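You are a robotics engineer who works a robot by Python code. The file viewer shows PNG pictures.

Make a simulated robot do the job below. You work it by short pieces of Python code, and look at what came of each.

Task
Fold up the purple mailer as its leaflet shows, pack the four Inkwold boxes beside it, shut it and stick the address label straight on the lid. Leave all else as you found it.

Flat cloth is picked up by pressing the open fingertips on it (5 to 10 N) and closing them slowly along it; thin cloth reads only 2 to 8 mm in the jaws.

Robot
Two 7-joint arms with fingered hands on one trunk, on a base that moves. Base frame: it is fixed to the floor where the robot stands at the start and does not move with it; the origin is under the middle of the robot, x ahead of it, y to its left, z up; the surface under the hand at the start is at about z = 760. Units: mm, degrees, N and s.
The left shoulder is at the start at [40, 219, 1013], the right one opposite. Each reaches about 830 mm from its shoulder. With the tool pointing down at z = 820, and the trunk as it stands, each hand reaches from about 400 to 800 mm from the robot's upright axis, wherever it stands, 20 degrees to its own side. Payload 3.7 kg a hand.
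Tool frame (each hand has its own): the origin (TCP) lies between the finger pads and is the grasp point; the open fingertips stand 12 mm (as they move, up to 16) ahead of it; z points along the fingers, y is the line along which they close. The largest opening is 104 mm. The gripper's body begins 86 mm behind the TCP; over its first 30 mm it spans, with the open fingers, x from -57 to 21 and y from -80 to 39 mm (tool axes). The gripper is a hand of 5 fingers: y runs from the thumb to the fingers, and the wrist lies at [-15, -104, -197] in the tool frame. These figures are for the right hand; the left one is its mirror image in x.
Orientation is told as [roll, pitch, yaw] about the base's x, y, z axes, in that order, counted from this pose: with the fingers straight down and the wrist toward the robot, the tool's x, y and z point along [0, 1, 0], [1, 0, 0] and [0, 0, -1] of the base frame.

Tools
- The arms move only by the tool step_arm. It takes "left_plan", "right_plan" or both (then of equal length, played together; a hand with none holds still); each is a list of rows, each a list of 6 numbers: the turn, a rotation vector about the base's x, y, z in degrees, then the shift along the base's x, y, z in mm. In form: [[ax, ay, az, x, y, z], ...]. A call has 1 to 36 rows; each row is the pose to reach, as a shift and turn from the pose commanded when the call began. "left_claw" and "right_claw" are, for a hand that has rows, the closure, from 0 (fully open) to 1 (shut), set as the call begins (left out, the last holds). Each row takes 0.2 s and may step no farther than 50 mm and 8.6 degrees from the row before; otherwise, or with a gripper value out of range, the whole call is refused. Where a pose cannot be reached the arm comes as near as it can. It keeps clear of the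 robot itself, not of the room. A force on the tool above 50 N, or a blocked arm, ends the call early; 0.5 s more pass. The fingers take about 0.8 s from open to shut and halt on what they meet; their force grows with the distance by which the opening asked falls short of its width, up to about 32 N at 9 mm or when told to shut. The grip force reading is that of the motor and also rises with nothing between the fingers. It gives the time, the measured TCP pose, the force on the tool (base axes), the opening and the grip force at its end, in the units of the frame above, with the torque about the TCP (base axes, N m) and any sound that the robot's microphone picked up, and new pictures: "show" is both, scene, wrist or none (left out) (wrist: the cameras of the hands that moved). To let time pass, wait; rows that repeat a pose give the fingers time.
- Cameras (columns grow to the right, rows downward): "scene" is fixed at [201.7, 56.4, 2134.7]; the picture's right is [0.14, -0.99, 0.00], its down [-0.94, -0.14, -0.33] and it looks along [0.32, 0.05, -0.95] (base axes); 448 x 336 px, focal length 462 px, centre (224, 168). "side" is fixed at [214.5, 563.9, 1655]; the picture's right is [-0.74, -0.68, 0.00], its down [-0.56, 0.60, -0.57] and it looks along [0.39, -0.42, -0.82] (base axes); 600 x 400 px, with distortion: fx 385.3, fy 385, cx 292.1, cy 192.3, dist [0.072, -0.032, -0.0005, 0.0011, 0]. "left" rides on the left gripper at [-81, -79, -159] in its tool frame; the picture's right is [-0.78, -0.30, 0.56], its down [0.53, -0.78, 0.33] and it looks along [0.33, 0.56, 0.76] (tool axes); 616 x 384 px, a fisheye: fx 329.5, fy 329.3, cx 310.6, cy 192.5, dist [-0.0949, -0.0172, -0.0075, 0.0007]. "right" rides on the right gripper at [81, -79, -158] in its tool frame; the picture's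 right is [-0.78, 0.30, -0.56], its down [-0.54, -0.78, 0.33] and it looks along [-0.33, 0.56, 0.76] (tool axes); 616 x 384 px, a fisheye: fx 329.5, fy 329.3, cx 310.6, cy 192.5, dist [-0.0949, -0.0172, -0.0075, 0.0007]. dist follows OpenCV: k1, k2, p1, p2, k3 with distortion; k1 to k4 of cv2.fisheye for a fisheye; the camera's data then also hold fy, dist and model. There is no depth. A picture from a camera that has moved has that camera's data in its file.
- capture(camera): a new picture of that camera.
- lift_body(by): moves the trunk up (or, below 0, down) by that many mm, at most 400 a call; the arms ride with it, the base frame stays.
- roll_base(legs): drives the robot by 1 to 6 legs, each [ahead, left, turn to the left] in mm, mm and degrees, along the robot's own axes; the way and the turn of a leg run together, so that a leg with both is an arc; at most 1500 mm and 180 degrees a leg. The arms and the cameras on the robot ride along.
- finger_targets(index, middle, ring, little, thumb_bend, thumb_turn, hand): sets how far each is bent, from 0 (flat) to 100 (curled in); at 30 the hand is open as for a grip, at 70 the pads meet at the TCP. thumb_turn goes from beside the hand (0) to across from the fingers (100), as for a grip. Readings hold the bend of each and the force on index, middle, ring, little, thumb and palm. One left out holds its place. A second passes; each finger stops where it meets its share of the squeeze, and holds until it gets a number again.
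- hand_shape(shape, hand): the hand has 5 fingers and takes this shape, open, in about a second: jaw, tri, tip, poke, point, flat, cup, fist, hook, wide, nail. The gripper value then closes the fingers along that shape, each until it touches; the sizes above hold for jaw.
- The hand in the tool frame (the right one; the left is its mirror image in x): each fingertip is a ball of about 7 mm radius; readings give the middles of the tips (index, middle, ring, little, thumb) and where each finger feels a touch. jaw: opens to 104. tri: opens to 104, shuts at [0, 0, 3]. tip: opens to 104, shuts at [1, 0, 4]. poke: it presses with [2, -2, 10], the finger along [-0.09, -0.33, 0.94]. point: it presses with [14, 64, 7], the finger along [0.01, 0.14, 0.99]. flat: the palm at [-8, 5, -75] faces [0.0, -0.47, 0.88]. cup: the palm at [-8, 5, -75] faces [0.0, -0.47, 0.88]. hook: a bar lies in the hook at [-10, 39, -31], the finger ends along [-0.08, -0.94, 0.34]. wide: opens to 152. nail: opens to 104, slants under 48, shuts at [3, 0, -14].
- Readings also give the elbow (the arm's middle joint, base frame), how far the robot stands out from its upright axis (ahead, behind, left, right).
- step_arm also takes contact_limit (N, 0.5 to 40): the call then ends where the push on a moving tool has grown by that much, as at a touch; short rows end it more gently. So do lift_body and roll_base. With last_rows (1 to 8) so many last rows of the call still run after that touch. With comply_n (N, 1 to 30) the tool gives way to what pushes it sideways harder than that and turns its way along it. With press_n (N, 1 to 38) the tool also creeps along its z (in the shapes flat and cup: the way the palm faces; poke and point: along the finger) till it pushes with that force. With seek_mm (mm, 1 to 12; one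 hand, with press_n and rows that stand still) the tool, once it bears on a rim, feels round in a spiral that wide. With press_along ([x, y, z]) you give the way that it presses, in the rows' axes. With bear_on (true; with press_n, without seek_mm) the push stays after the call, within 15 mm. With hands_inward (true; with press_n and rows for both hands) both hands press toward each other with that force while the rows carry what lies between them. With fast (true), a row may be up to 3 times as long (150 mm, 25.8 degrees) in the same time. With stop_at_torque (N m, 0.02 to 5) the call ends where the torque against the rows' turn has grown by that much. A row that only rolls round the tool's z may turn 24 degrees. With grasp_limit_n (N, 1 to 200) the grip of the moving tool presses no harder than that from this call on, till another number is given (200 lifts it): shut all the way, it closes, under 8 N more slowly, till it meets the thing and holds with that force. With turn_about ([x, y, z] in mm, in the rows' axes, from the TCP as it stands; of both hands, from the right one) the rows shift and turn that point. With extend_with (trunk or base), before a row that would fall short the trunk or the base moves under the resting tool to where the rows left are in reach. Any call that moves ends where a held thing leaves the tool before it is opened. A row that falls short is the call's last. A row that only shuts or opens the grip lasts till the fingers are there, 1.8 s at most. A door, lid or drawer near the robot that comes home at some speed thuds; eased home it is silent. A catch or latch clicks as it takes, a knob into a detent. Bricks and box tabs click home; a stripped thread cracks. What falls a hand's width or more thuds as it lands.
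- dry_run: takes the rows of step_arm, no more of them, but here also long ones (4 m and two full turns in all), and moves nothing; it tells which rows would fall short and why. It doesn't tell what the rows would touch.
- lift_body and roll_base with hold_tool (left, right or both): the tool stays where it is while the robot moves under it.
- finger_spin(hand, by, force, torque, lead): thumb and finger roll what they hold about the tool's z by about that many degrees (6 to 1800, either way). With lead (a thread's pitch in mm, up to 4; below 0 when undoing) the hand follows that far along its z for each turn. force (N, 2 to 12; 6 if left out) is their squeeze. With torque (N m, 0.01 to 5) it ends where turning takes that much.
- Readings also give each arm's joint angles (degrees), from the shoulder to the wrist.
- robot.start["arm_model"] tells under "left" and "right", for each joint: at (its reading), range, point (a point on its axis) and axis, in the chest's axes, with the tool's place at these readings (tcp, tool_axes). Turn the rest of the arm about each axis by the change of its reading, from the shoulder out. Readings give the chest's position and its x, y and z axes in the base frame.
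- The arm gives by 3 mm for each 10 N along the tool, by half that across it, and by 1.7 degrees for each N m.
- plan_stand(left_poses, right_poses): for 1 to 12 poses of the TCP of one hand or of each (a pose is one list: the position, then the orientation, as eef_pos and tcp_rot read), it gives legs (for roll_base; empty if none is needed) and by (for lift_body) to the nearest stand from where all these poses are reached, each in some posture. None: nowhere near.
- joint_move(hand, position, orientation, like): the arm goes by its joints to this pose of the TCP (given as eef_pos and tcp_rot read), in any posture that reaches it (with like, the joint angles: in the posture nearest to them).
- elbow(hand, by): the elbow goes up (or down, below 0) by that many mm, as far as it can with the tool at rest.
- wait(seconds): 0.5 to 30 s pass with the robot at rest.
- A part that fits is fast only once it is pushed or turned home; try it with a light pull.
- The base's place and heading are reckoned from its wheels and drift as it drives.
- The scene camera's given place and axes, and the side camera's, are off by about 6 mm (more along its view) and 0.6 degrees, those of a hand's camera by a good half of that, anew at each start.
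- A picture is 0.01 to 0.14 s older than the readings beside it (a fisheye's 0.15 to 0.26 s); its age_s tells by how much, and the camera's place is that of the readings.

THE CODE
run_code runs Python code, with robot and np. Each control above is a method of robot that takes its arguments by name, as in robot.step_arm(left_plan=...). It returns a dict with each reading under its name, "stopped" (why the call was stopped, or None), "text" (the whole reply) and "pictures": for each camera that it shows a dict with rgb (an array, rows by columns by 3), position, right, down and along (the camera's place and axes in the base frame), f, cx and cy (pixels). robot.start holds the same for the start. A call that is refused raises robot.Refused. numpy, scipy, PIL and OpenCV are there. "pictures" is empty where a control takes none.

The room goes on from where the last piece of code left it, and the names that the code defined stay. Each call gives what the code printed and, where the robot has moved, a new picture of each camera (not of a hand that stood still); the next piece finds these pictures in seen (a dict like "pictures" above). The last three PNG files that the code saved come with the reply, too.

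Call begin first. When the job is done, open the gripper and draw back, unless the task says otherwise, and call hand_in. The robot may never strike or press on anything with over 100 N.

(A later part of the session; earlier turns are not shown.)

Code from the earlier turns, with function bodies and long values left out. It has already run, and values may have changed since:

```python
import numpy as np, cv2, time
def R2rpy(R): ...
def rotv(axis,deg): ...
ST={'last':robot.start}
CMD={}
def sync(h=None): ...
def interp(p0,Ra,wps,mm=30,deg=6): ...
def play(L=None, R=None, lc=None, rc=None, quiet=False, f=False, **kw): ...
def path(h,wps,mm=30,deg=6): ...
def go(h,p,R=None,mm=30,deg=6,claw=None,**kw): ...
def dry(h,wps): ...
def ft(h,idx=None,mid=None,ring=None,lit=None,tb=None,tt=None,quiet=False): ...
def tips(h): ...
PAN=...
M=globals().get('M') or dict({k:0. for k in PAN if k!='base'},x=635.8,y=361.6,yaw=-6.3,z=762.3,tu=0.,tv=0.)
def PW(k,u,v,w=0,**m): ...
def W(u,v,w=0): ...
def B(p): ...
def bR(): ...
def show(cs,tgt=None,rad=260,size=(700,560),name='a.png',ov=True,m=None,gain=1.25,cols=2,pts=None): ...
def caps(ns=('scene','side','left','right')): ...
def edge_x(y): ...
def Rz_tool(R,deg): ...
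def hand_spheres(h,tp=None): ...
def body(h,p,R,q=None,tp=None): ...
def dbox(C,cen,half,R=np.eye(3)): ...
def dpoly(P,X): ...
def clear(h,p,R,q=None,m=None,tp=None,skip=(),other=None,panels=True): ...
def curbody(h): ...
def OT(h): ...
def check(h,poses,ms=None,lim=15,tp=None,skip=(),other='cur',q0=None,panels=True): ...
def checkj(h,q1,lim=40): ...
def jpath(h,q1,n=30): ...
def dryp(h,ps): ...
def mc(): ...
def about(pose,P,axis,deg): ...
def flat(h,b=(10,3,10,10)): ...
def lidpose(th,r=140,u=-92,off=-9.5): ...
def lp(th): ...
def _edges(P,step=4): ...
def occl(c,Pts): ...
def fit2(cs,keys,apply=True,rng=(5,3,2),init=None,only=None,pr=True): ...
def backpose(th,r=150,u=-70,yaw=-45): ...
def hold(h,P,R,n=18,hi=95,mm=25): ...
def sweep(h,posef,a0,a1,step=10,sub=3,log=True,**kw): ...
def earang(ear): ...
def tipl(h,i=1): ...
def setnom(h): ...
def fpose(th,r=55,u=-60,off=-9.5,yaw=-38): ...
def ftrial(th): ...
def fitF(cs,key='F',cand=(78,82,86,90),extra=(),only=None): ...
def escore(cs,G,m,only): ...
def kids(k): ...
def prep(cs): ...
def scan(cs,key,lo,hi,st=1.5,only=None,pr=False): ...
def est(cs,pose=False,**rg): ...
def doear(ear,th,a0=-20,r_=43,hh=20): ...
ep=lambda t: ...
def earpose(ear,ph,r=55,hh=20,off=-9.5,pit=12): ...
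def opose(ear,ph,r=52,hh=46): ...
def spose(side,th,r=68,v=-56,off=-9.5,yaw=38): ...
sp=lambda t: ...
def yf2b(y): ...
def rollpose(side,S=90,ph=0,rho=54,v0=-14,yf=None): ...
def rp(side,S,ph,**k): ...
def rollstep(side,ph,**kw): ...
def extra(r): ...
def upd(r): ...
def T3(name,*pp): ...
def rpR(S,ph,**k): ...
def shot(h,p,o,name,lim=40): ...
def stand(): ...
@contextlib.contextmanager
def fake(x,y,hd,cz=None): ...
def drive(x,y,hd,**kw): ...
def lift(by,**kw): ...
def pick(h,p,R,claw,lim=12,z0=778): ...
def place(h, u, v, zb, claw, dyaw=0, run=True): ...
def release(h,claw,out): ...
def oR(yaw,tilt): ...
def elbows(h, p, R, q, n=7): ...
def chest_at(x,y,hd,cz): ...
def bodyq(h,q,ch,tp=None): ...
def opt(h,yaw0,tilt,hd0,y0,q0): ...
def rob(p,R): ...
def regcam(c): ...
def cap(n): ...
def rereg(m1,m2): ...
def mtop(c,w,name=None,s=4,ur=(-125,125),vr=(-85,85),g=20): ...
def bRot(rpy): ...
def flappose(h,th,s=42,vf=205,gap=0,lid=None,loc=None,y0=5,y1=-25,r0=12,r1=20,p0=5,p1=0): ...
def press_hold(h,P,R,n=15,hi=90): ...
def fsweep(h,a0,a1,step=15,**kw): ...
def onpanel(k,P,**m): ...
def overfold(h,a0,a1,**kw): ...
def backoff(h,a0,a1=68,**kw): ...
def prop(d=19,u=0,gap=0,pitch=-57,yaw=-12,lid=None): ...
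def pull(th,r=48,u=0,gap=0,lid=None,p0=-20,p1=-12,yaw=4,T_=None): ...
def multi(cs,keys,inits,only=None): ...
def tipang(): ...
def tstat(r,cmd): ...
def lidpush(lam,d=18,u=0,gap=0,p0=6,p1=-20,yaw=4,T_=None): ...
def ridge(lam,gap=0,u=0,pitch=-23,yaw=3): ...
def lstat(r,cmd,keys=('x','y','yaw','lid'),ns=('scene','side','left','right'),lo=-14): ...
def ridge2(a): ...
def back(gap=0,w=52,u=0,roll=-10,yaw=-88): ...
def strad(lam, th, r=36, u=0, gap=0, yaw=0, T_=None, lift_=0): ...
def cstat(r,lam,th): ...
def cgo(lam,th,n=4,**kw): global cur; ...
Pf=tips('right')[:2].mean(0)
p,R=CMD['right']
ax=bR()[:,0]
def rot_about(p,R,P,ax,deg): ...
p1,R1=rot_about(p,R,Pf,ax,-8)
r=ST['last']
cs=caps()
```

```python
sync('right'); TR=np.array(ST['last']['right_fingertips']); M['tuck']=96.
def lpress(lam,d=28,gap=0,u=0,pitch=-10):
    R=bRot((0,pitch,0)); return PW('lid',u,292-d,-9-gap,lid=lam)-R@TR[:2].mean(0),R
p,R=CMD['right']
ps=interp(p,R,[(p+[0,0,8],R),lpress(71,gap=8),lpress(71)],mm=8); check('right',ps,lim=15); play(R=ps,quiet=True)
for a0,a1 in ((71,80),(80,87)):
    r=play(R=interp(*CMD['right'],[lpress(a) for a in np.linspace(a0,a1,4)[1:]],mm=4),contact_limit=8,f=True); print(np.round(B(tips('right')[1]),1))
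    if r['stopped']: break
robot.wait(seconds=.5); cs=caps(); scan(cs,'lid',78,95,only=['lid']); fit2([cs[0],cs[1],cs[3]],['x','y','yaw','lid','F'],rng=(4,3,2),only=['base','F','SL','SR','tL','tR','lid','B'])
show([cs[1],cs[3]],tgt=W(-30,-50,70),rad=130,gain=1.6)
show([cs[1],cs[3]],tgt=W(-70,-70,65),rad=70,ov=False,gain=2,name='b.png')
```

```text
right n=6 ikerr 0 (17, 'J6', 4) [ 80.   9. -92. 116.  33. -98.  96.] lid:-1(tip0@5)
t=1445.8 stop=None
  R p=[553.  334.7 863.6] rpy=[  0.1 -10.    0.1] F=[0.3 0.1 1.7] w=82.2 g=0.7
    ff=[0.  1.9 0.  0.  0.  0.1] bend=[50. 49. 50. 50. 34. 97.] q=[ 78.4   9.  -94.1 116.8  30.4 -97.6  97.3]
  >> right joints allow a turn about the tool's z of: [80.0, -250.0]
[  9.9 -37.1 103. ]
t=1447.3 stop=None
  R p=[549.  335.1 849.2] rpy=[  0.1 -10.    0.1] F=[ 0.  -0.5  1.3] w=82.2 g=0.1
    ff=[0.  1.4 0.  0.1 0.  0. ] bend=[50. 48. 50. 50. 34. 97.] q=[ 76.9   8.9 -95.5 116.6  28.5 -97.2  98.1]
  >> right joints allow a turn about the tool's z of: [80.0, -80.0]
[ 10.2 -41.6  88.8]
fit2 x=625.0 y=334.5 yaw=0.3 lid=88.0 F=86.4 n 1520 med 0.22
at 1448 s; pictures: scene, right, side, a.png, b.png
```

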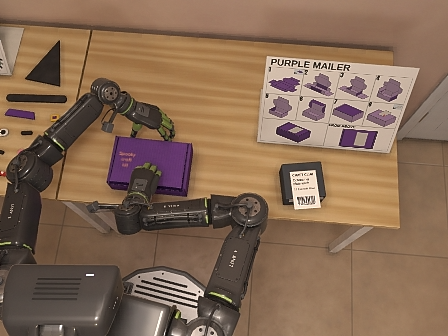

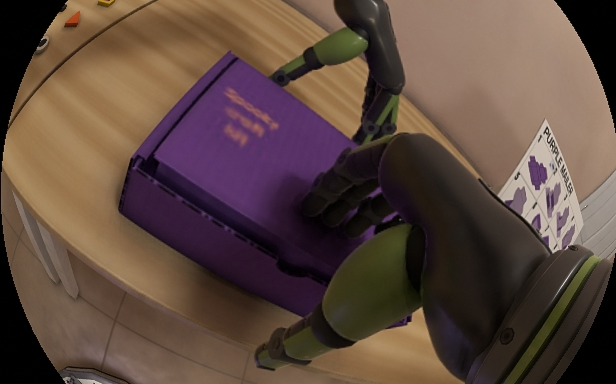

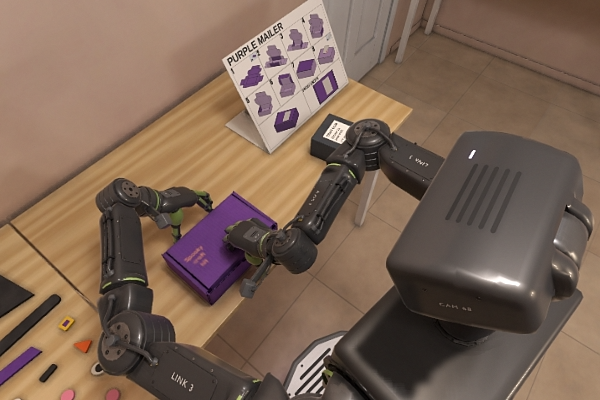

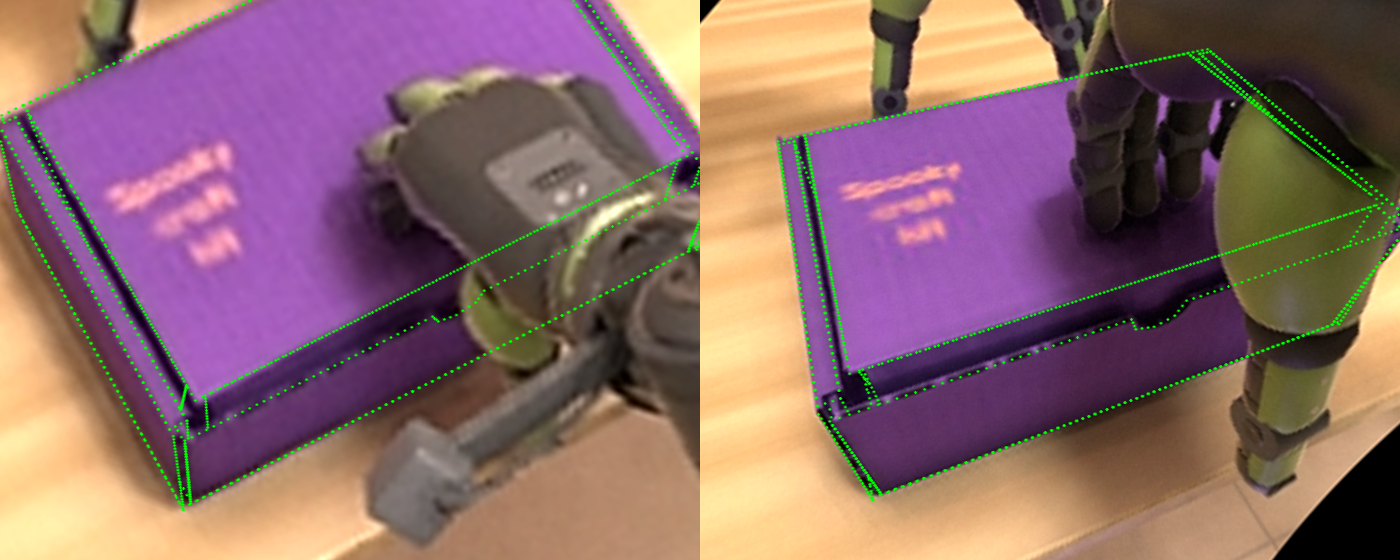

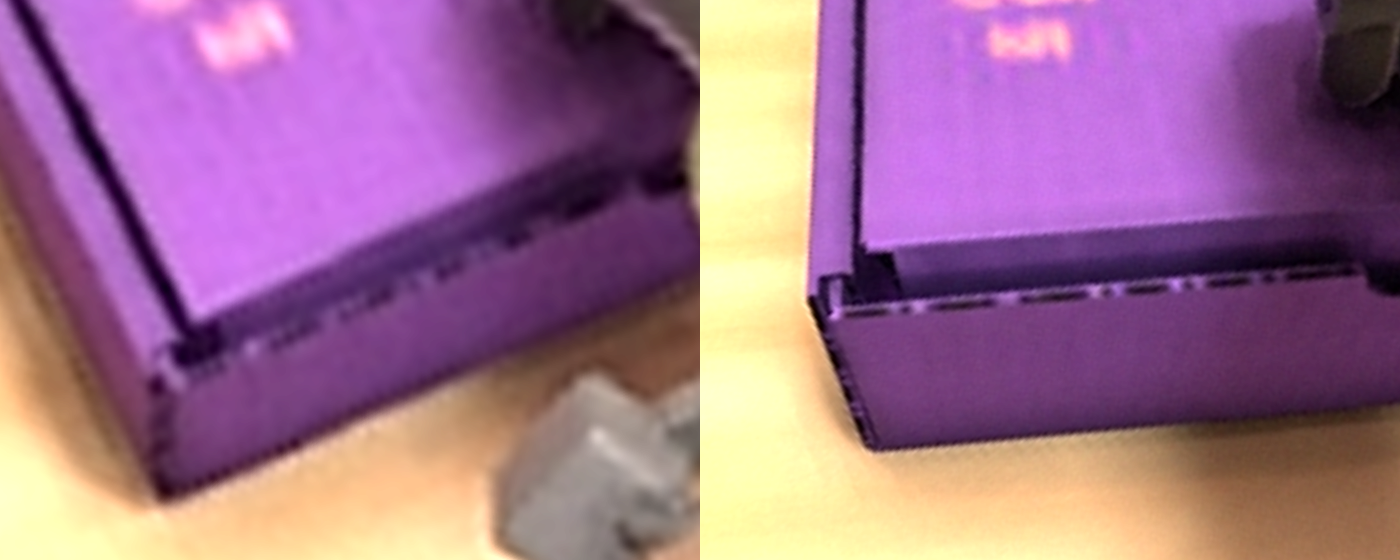

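```python
import inspect
cs=caps(); show(cs,tgt=W(0,0,60),rad=200,name='a.png',ov=False)
print(B(tips('right')[0]),B(tips('right')[1]),B(tips('right')[2]),B(tips('right')[4]))
print([B(t).round() for t in tips('left')])
print(ST['last']['text'])
```

```text
[ -7.4 -41.5  88. ] [ 10.2 -41.4  88.8] [ 25.7 -42.1  93. ] [  -1.8 -139.3   76.4]
[array([46., 83., 54.]), array([ 50., 100.,  51.]), array([ 51., 116.,  52.]), array([ 46., 136.,  68.]), array([-68.,  84.,  55.])]
time: 1447.3
left_eef_pos: [711.6, 343.3, 819.5]
left_tcp_rot: [-10.4, 0.3, -86.9]
left_contact_force: [1.0, -0.5, 0.7]
left_wrist_torque: [0.02, 0.02, 0.03]
left_gripper_width: 103.0
left_grasp_force: 0.0
left_shape: jaw
left_bend: [33.0, 30.0, 30.0, 30.0, 30.0, 97.0]
left_finger forces: [0.0, 0.0, 0.1, 0.0, 0.1, 0.0]
left_fingertips: [[-6.0, 53.8, 4.0], [11.2, 58.8, 4.1], [26.8, 60.2, -0.3], [44.2, 56.4, -19.1], [0.4, -59.9, 2.6]]
left_joint angles: [70.1, 22.0, -65.4, 52.0, 100.8, -77.2, -54.2]
left_elbow: [497.6, 595.3, 1013.6]
right_eef_pos: [549.0, 335.1, 849.2]
right_tcp_rot: [0.1, -10.0, 0.1]
right_contact_force: [0.0, -0.5, 1.3]
right_wrist_torque: [0.0, -0.05, -0.01]
right_gripper_width: 82.2
right_grasp_force: 0.1
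right_shape: fingers
right_bend: [50.0, 48.0, 50.0, 50.0, 34.0, 97.0]
right_finger forces: [0.0, 1.4, 0.0, 0.1, 0.0, 0.0]
right_fingertips: [[6.5, 34.1, 4.9], [-11.1, 34.4, 4.1], [-26.6, 34.5, -0.2], [-42.2, 35.6, -11.8], [0.5, -64.2, -0.7]]
right_touch: [-, [-10.2, 34.4, 12.1], -, -, -]
right_joint angles: [76.9, 8.9, -95.5, 116.6, 28.5, -97.2, 98.1]
right_elbow: [446.6, 27.9, 1039.2]
right joints allow a turn about the tool's z of: [80.0, -80.0]
trunk travel left (down, up): [-345.0, 126.0]
robot x, y, heading: [133.7, 316.9, -7.2]
stands out: [650.0, 375.0, 398.0, 311.0]
chest position: [136.2, 319.8, 1108.1]
chest axes: [[0.9914, -0.1305, -0.0027], [0.1305, 0.9914, -0.0008], [0.0027, 0.0004, 1.0]]
at 1448 s; pictures: a.png
```

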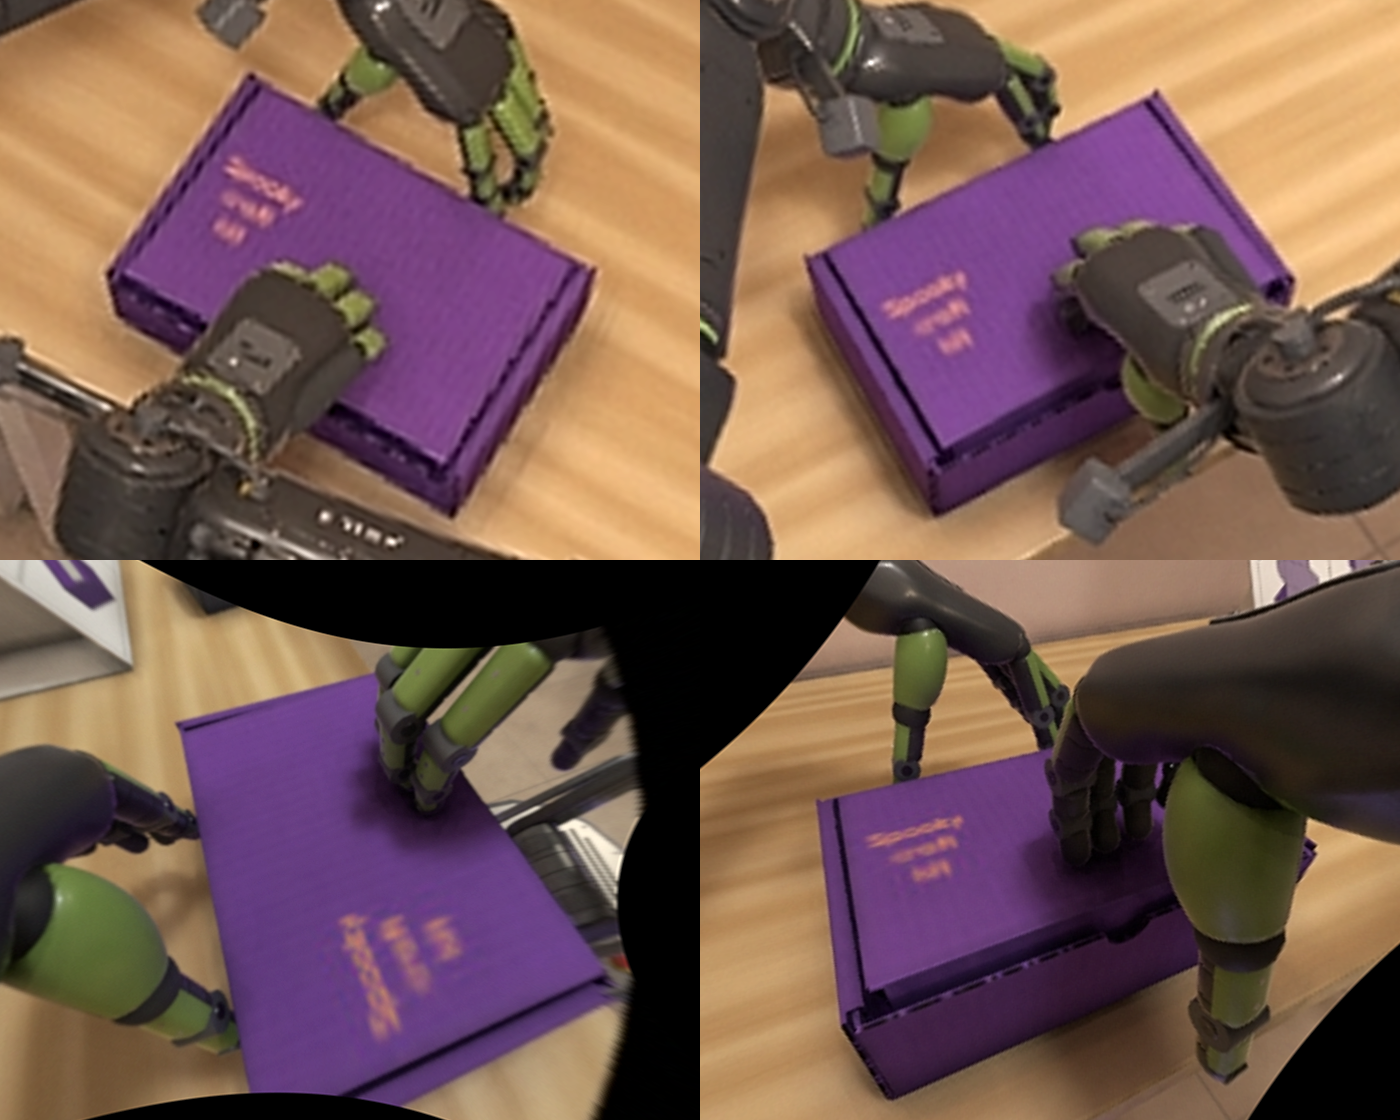

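```python
for k in range(4):
    p,R=CMD['right']
    r=play(R=[(p-[0,0,1.0],R),(p-[0,0,2.0],R),(p-[0,0,2.0],R),(p-[0,0,2.0],R)],contact_limit=7,quiet=True)
    print(k,B(tips('right')[1]).round(1),r['right_contact_force'],r['right_finger forces'],r['stopped'],[l for l in r['text'].split('\n') if 'sound' in l.lower() or 'click' in l.lower()])
    if r['stopped'] or r['right_contact_force'][2]>8: break
cs=caps(); show(cs,tgt=W(0,0,60),rad=200,name='a.png',ov=False)
```

```text
0 [  8.2 -40.7  86.2] [0.4, -0.1, 0.7] [0.0, 1.3, 0.0, 0.1, 0.0, 0.0] None []
1 [  9.7 -40.9  85.8] [0.0, -0.4, 2.2] [0.0, 1.2, 0.0, 0.1, 0.0, 0.0] None []
2 [  9.6 -40.6  84.5] [0.6, 0.4, 0.3] [0.0, 1.2, 0.1, 0.1, 0.0, 0.0] None []
3 [ 10.3 -41.6  81. ] [0.8, -0.2, 1.6] [0.0, 1.1, 0.0, 0.1, 0.1, 0.0] None []
at 1452 s; pictures: scene, right, side, a.png
```

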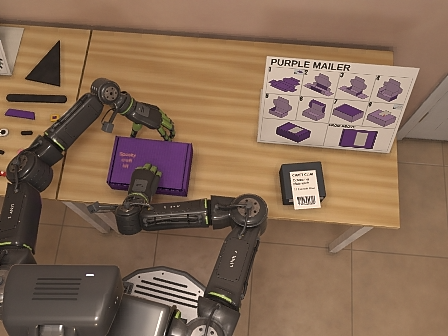

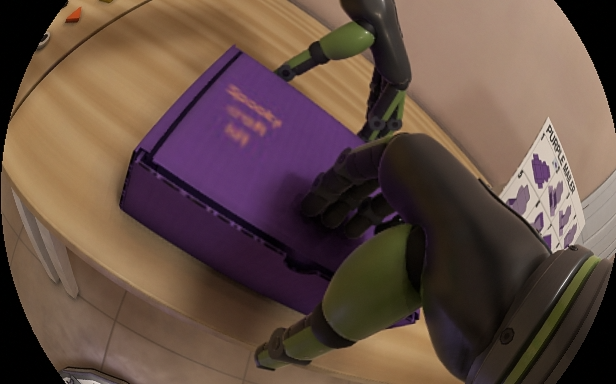

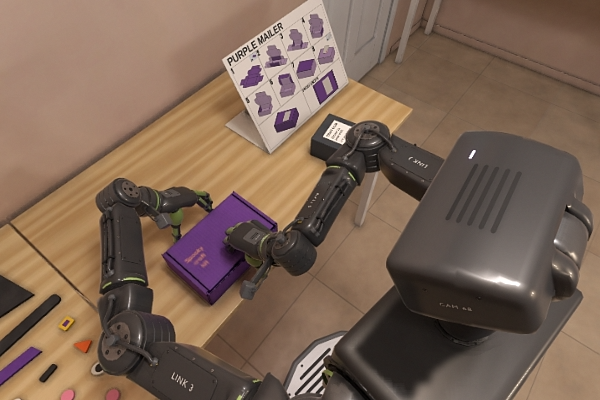

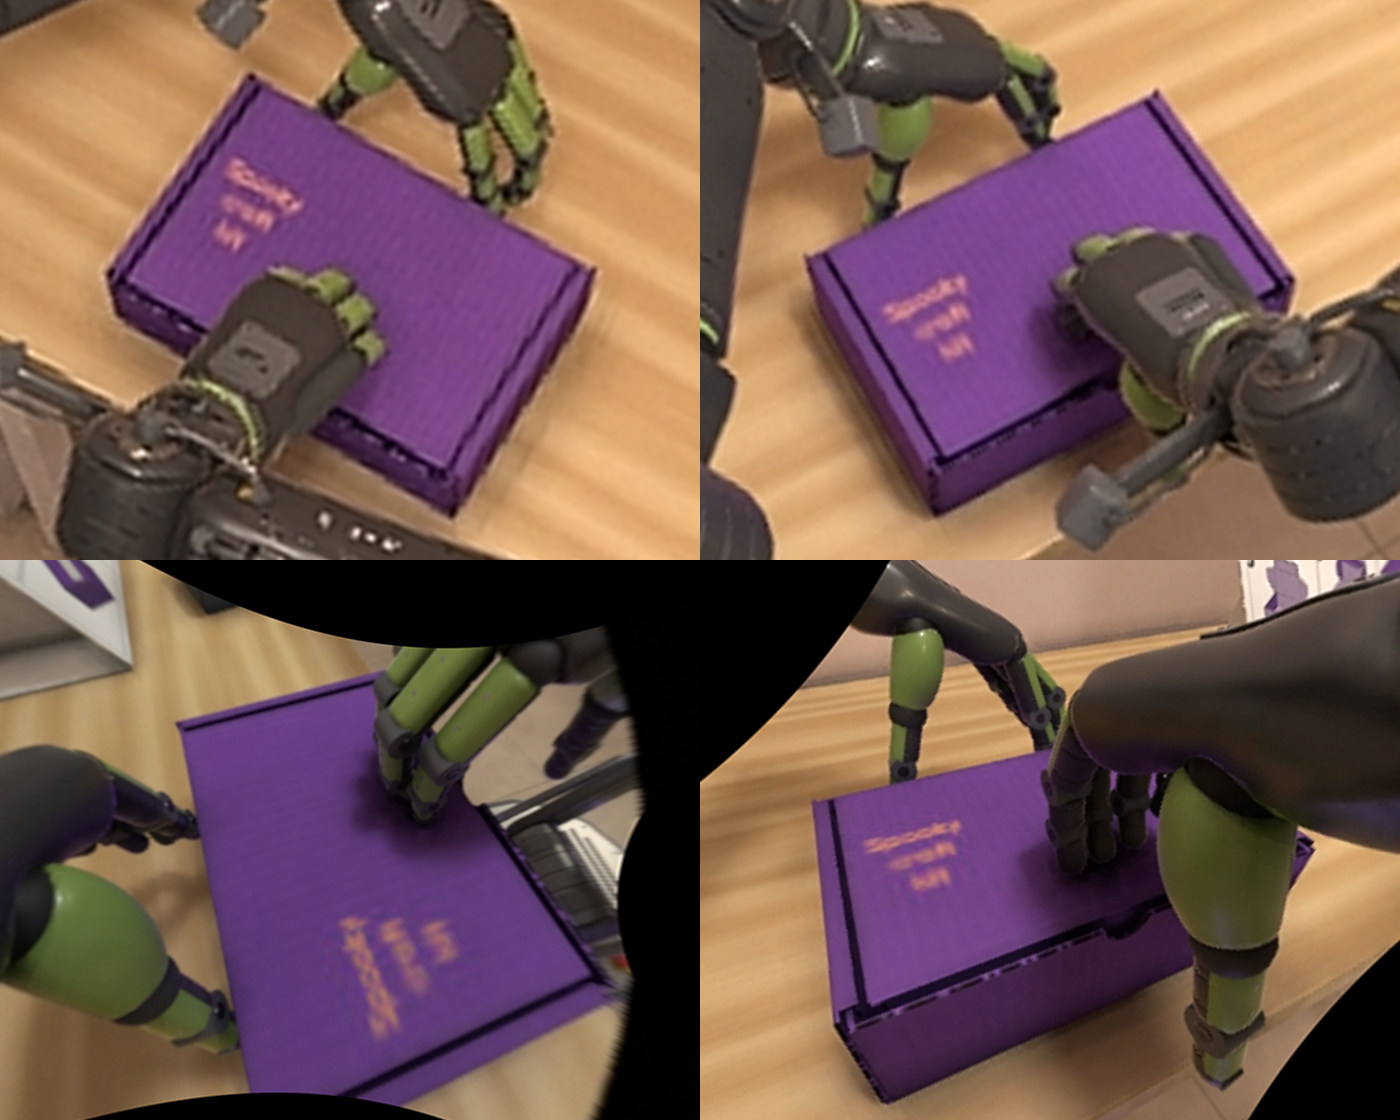

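```python
for k in range(5):
    p,R=CMD['right']
    r=play(R=[(p-[0,0,.8],R),(p-[0,0,1.5],R),(p-[0,0,1.5],R),(p-[0,0,1.5],R)],contact_limit=5,quiet=True)
    print(k,B(tips('right')[1]).round(1),r['right_contact_force'],r['right_finger forces'],r['stopped'],[l for l in r['text'].split('\n') if 'sound' in l.lower() or 'click' in l.lower()])
    if r['stopped'] or sum(r['right_finger forces'])>3.5: break
cs=caps(); show(cs,tgt=W(0,0,60),rad=200,name='a.png',ov=False)
```

```text
0 [  9.1 -39.9  80.4] [-0.4, 0.5, 1.2] [0.1, 1.2, 0.0, 0.0, 0.0, 0.1] None []
1 [  9.8 -39.7  78.9] [-0.4, -0.2, 0.9] [0.0, 1.0, 0.0, 0.0, 0.0, 0.1] None []
2 [ 10.  -40.5  79.5] [0.5, 0.8, 2.3] [0.2, 2.0, 0.0, 0.1, 0.1, 0.1] None []
3 [ 10.1 -40.3  78.7] [-0.7, -0.7, 4.2] [1.6, 2.9, 0.0, 0.0, 0.0, 0.0] None []
at 1456 s; pictures: scene, right, side, a.png
```

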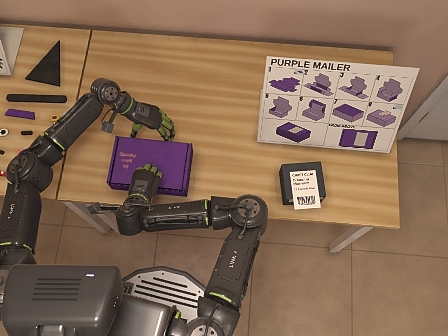

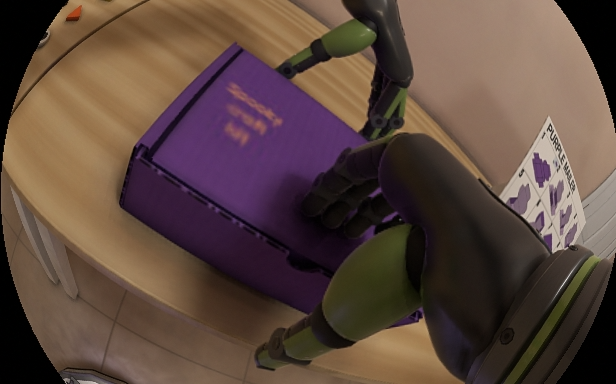

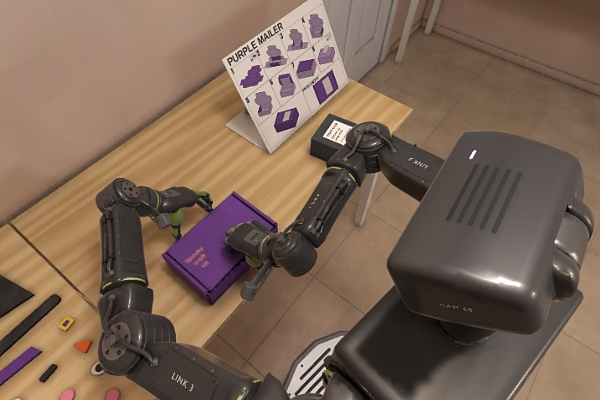

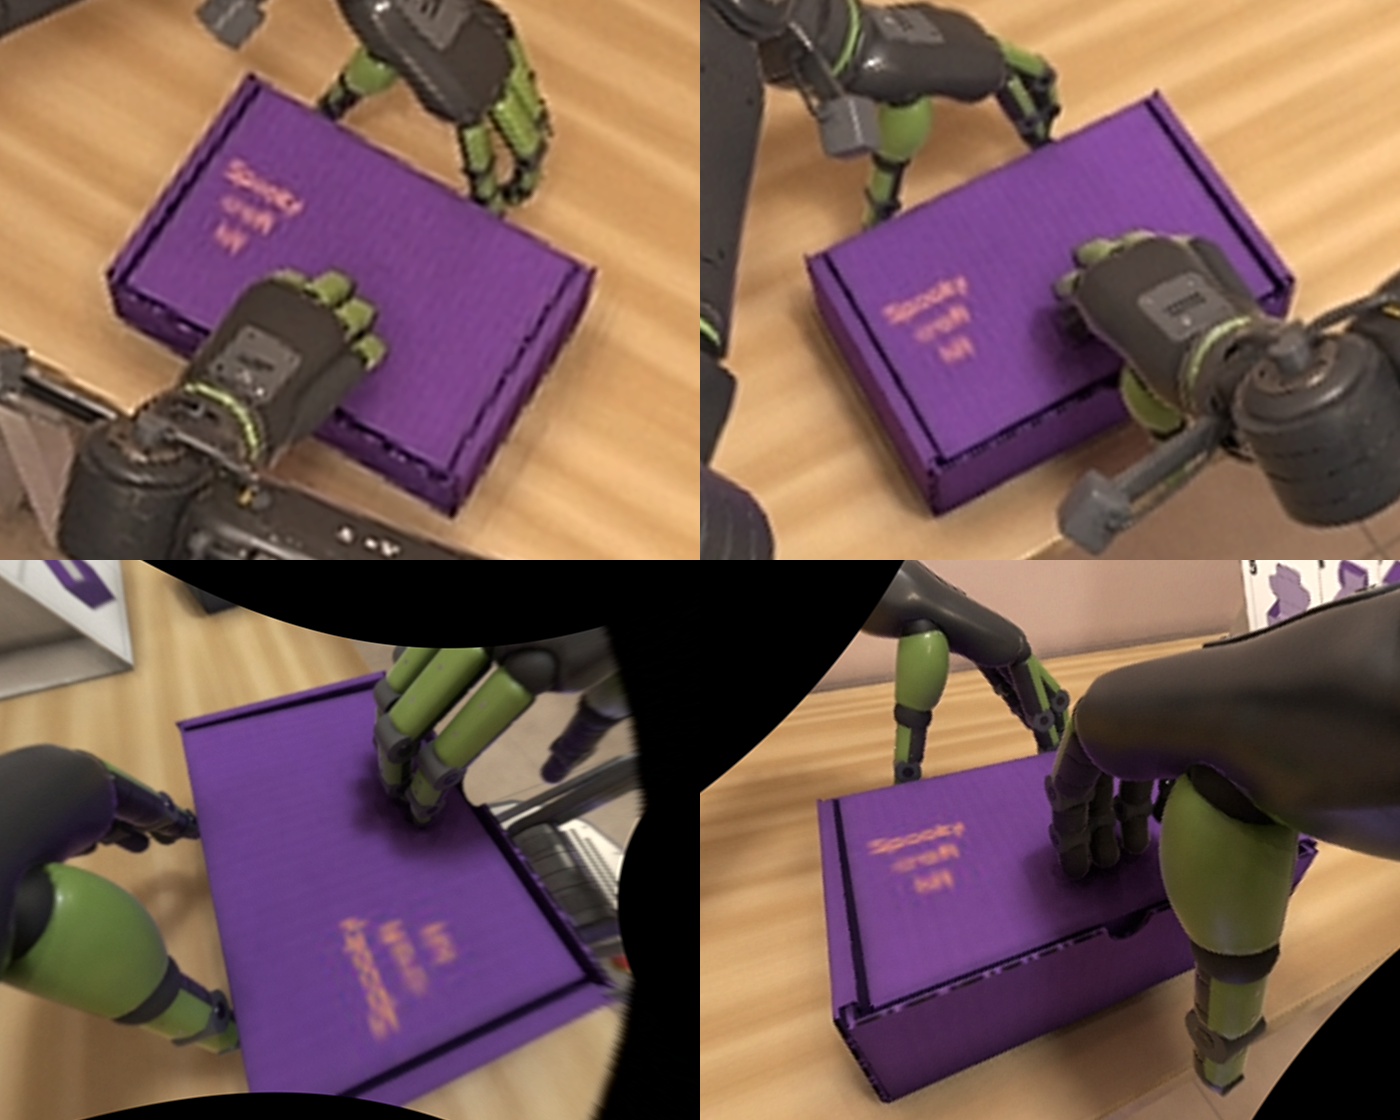

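```python
def snd(r): return [l for l in r['text'].split('\n') if any(k in l.lower() for k in('sound','click','thud','heard'))]
for k in range(2):
    p,R=CMD['right']
    r=play(R=[(p-[0,0,.8],R),(p-[0,0,1.5],R),(p-[0,0,1.5],R),(p-[0,0,1.5],R)],contact_limit=5,quiet=True)
    print(k,B(tips('right')[1]).round(1),r['right_contact_force'],r['right_finger forces'],r['stopped'],snd(r))
    if r['stopped'] or sum(r['right_finger forces'])>8: break
r=upd(robot.wait(seconds=1.0))
p,R=CMD['right']
r=go('right',p+[0,0,12],R,mm=2,quiet=True); print(r['right_finger forces'],snd(r))
r=go('right',p+[-10,0,50],R,mm=10,quiet=True); print(r['right_finger forces'],snd(r))
r=upd(robot.wait(seconds=1.0))
cs=caps(); show(cs,tgt=W(0,0,60),rad=200,name='a.png',ov=False)
```

```text
0 [ 10.2 -40.2  78.5] [-0.7, -0.1, 8.1] [3.3, 4.7, 0.0, 0.0, 0.0, 0.0] None []
1 [ 11.1 -40.8  78.9] [-2.4, -0.9, 9.9] [4.9, 5.2, 0.0, 0.1, 0.0, 0.0] None []
[0.0, 0.0, 0.0, 0.1, 0.0, 0.0] []
[0.1, 0.0, 0.0, 0.0, 0.1, 0.0] []
at 1462 s; pictures: scene, right, side, a.png
```

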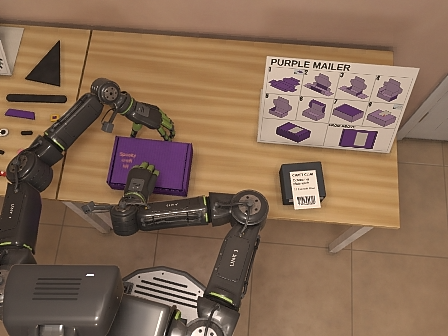

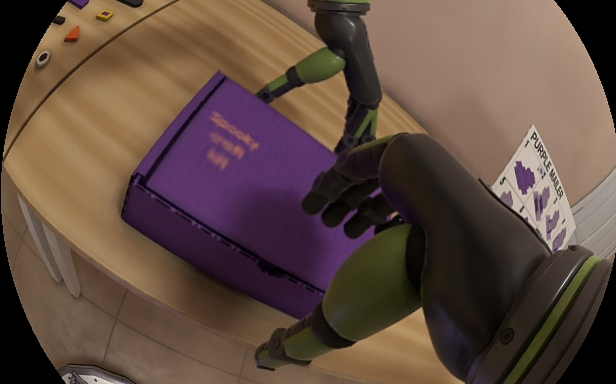

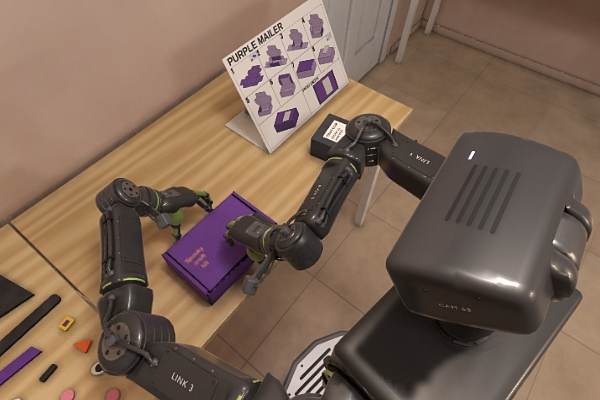

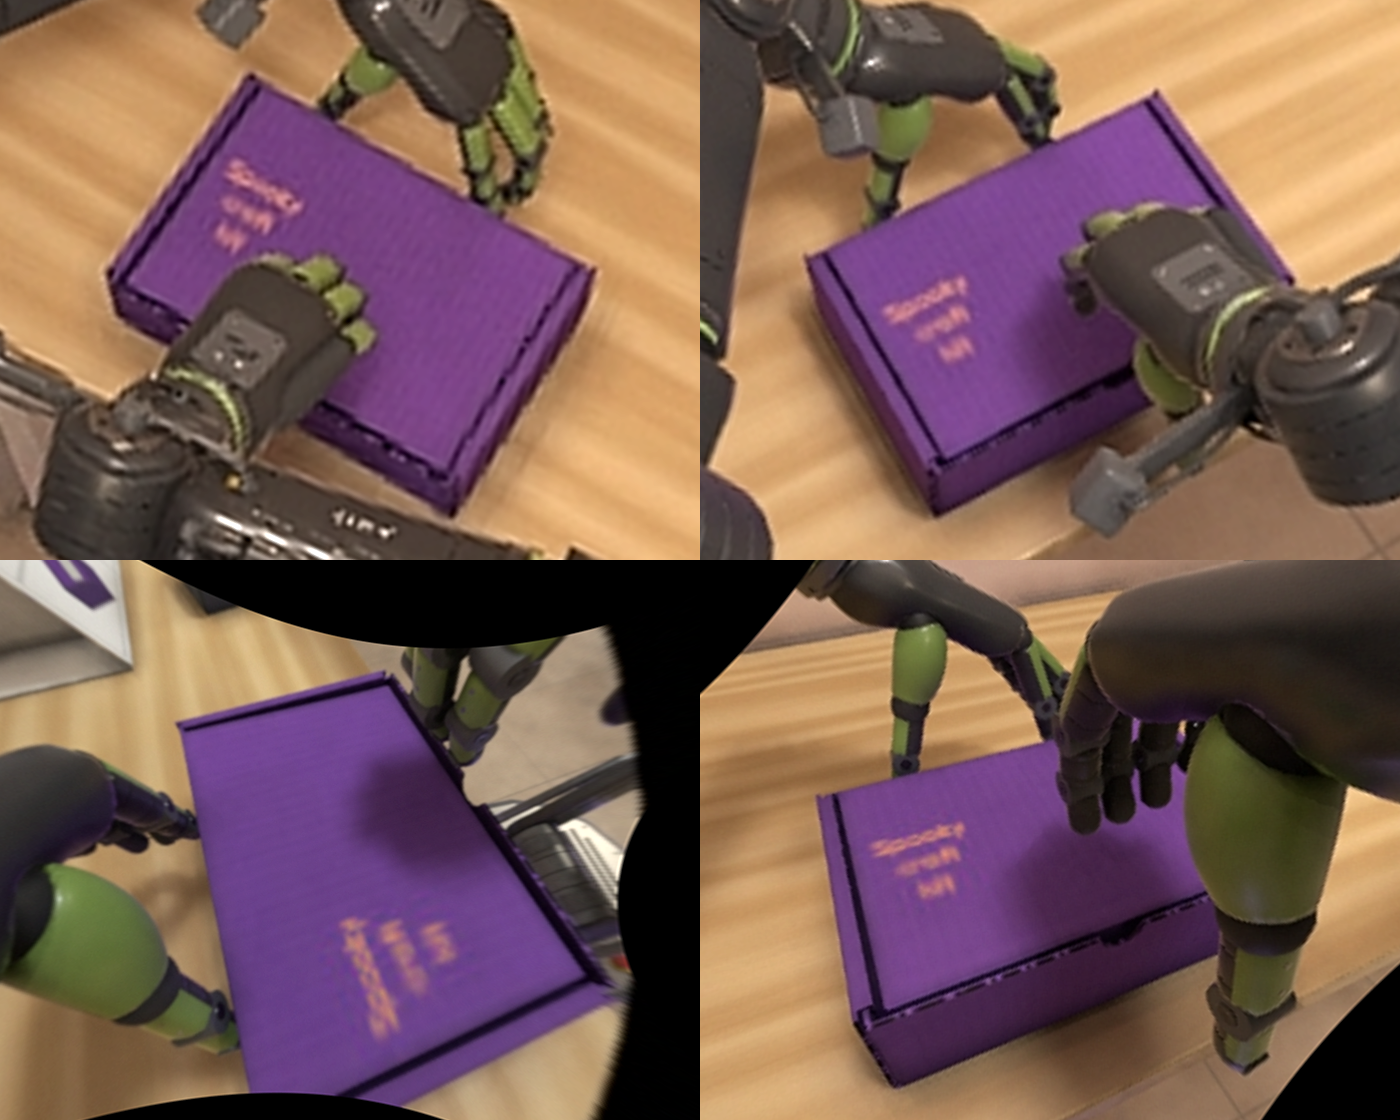

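```python
M['lid']=91.5; M['tuck']=90
m=fit2(cs[2:],['x','y','yaw','F','lid','B'],apply=False,rng=(6,4,2))
print({k:round(m[k],1) for k in ('x','y','yaw','F','lid','B')})
show(cs,tgt=W(0,0,60),rad=170,name='a.png',ov=True,m=m)
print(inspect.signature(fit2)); print(PAN.keys() if hasattr(PAN,'keys') else PAN)
```

```text
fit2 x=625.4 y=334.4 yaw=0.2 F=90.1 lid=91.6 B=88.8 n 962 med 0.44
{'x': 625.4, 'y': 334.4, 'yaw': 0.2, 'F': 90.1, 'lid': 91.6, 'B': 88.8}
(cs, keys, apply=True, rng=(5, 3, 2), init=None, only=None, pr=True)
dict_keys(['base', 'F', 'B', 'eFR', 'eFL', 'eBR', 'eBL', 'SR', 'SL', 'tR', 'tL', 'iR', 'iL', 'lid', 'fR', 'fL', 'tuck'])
at 1462 s; pictures: a.png
```

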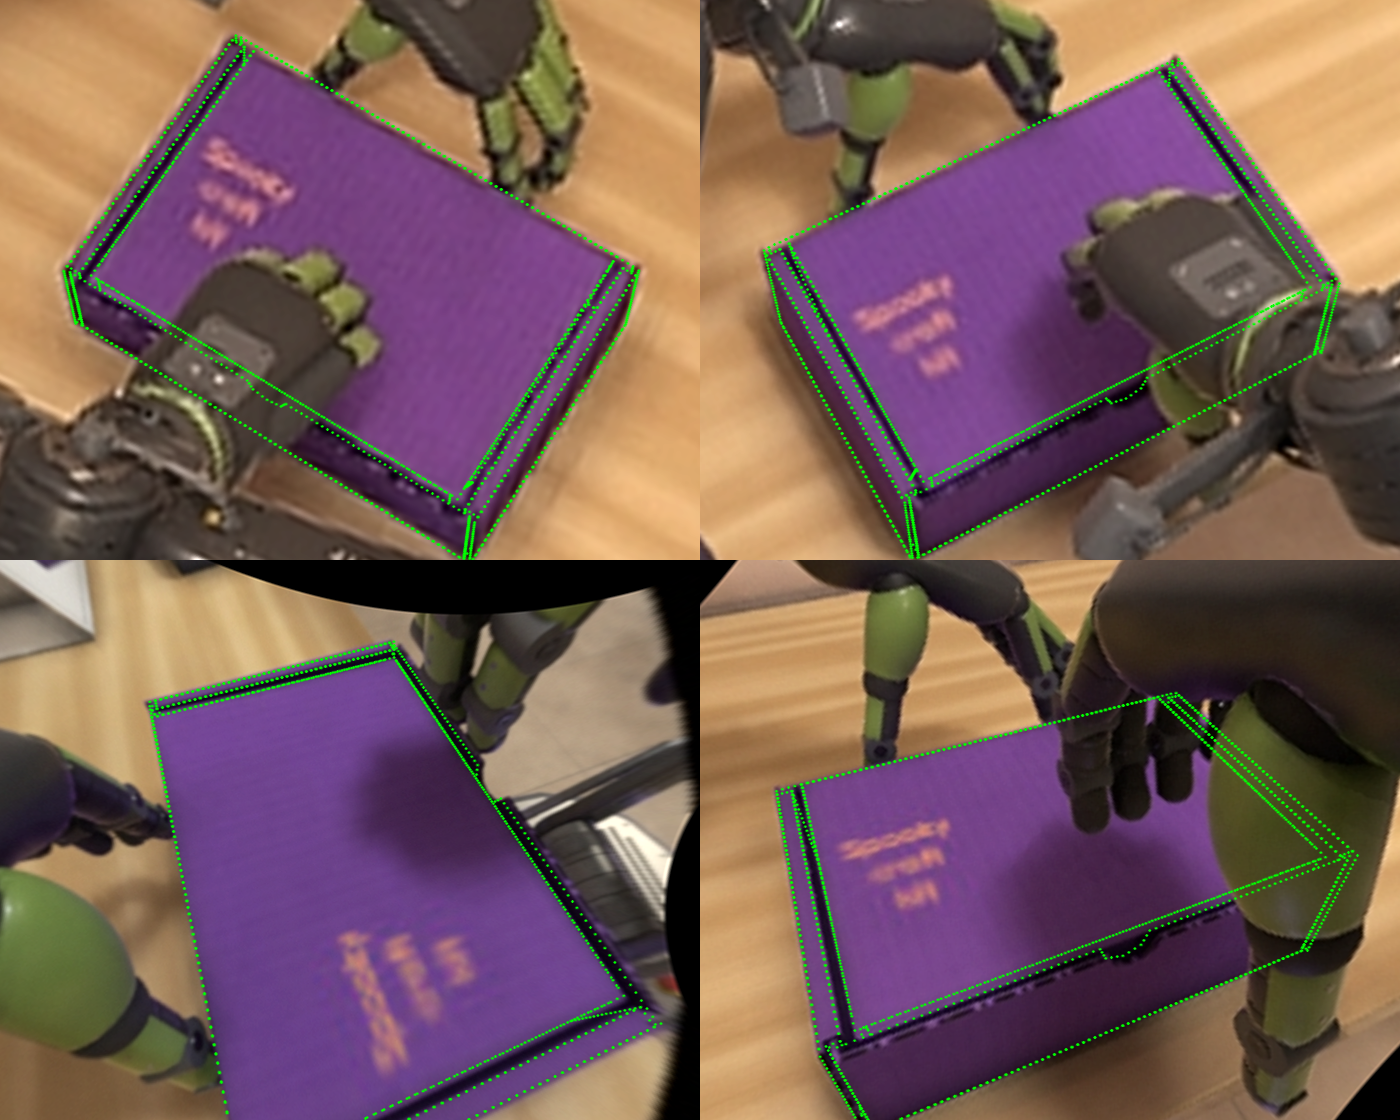

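```python
M.update(x=m['x'],y=m['y'],yaw=m['yaw'],lid=91.6,B=88.8,F=87)
TRt=np.array(ST['last']['right_fingertips']); print(TRt)
Rn=bRot((0,-24,0))
def thp(v,w=62,u=-25): return W(u,v,w)-Rn@TRt[4],Rn
ps=path('right',[thp(-125,95),thp(-105,62)],mm=15,deg=4)
print(check('right',ps,lim=12))
print(check('right',[thp(-84)],lim=12))
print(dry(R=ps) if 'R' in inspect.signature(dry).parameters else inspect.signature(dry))
```

```text
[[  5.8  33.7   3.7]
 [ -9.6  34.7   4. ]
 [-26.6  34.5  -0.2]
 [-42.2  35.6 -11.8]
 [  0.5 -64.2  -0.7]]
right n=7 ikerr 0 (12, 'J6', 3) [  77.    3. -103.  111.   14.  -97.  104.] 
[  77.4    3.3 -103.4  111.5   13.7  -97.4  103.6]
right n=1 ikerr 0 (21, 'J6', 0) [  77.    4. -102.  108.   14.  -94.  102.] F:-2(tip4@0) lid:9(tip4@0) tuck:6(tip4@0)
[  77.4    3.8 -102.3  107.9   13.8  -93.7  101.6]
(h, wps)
at 1462 s; pictures: none, as the robot has not moved
```

```python
r=play(R=ps,quiet=True); print(B(tips('right')[4]).round(1),r['stopped'])
r=go('right',*thp(-92),mm=4,quiet=True); print(B(tips('right')[4]).round(1),r['right_finger forces'])
for v in (-88,-86,-84,-82,-80.5):
    p,R=thp(v)
    r=play(R=[(p,R)]*3,contact_limit=4,quiet=True)
    print(v,B(tips('right')[4]).round(1),r['right_finger forces'],r['left_finger forces'],r['right_contact_force'],r['stopped'],snd(r))
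    if r['stopped'] or r['right_finger forces'][4]>2.5: break
cs=caps(); show(cs,tgt=W(0,0,60),rad=170,name='a.png',ov=False)
```

```text
[ -22.2 -106.8   60.9] None
[-22.4 -92.7  61.5] [0.1, 0.1, 0.1, 0.0, 0.1, 0.0]
-88 [-23.4 -87.8  62. ] [0.0, 0.0, 0.0, 0.0, 0.1, 0.0] [0.1, 0.0, 0.0, 0.0, 0.0, 0.1] [-0.5, -0.1, 0.7] None []
-86 [-22.9 -83.9  62.3] [0.1, 0.1, 0.0, 0.0, 1.1, 0.0] [0.0, 0.0, 0.1, 0.0, 0.2, 0.0] [-0.8, -0.2, -0.6] None []
-84 [-24.3 -84.1  60.9] [0.1, 0.0, 0.0, 0.0, 1.5, 0.1] [0.1, 0.0, 0.1, 0.0, 0.8, 0.1] [-1.9, -0.3, 0.5] None []
-82 [-25.7 -83.1  61. ] [0.0, 0.0, 0.0, 0.0, 1.9, 0.0] [1.0, 0.1, 0.2, 0.1, 1.2, 0.1] [-1.9, -0.3, -0.6] None []
-80.5 [-23.4 -81.7  61.9] [0.0, 0.0, 0.0, 0.0, 2.6, 0.0] [1.3, 0.1, 0.0, 0.1, 1.9, 0.0] [-2.6, -0.1, -0.3] None []
at 1474 s; pictures: scene, right, left, side, a.png
```

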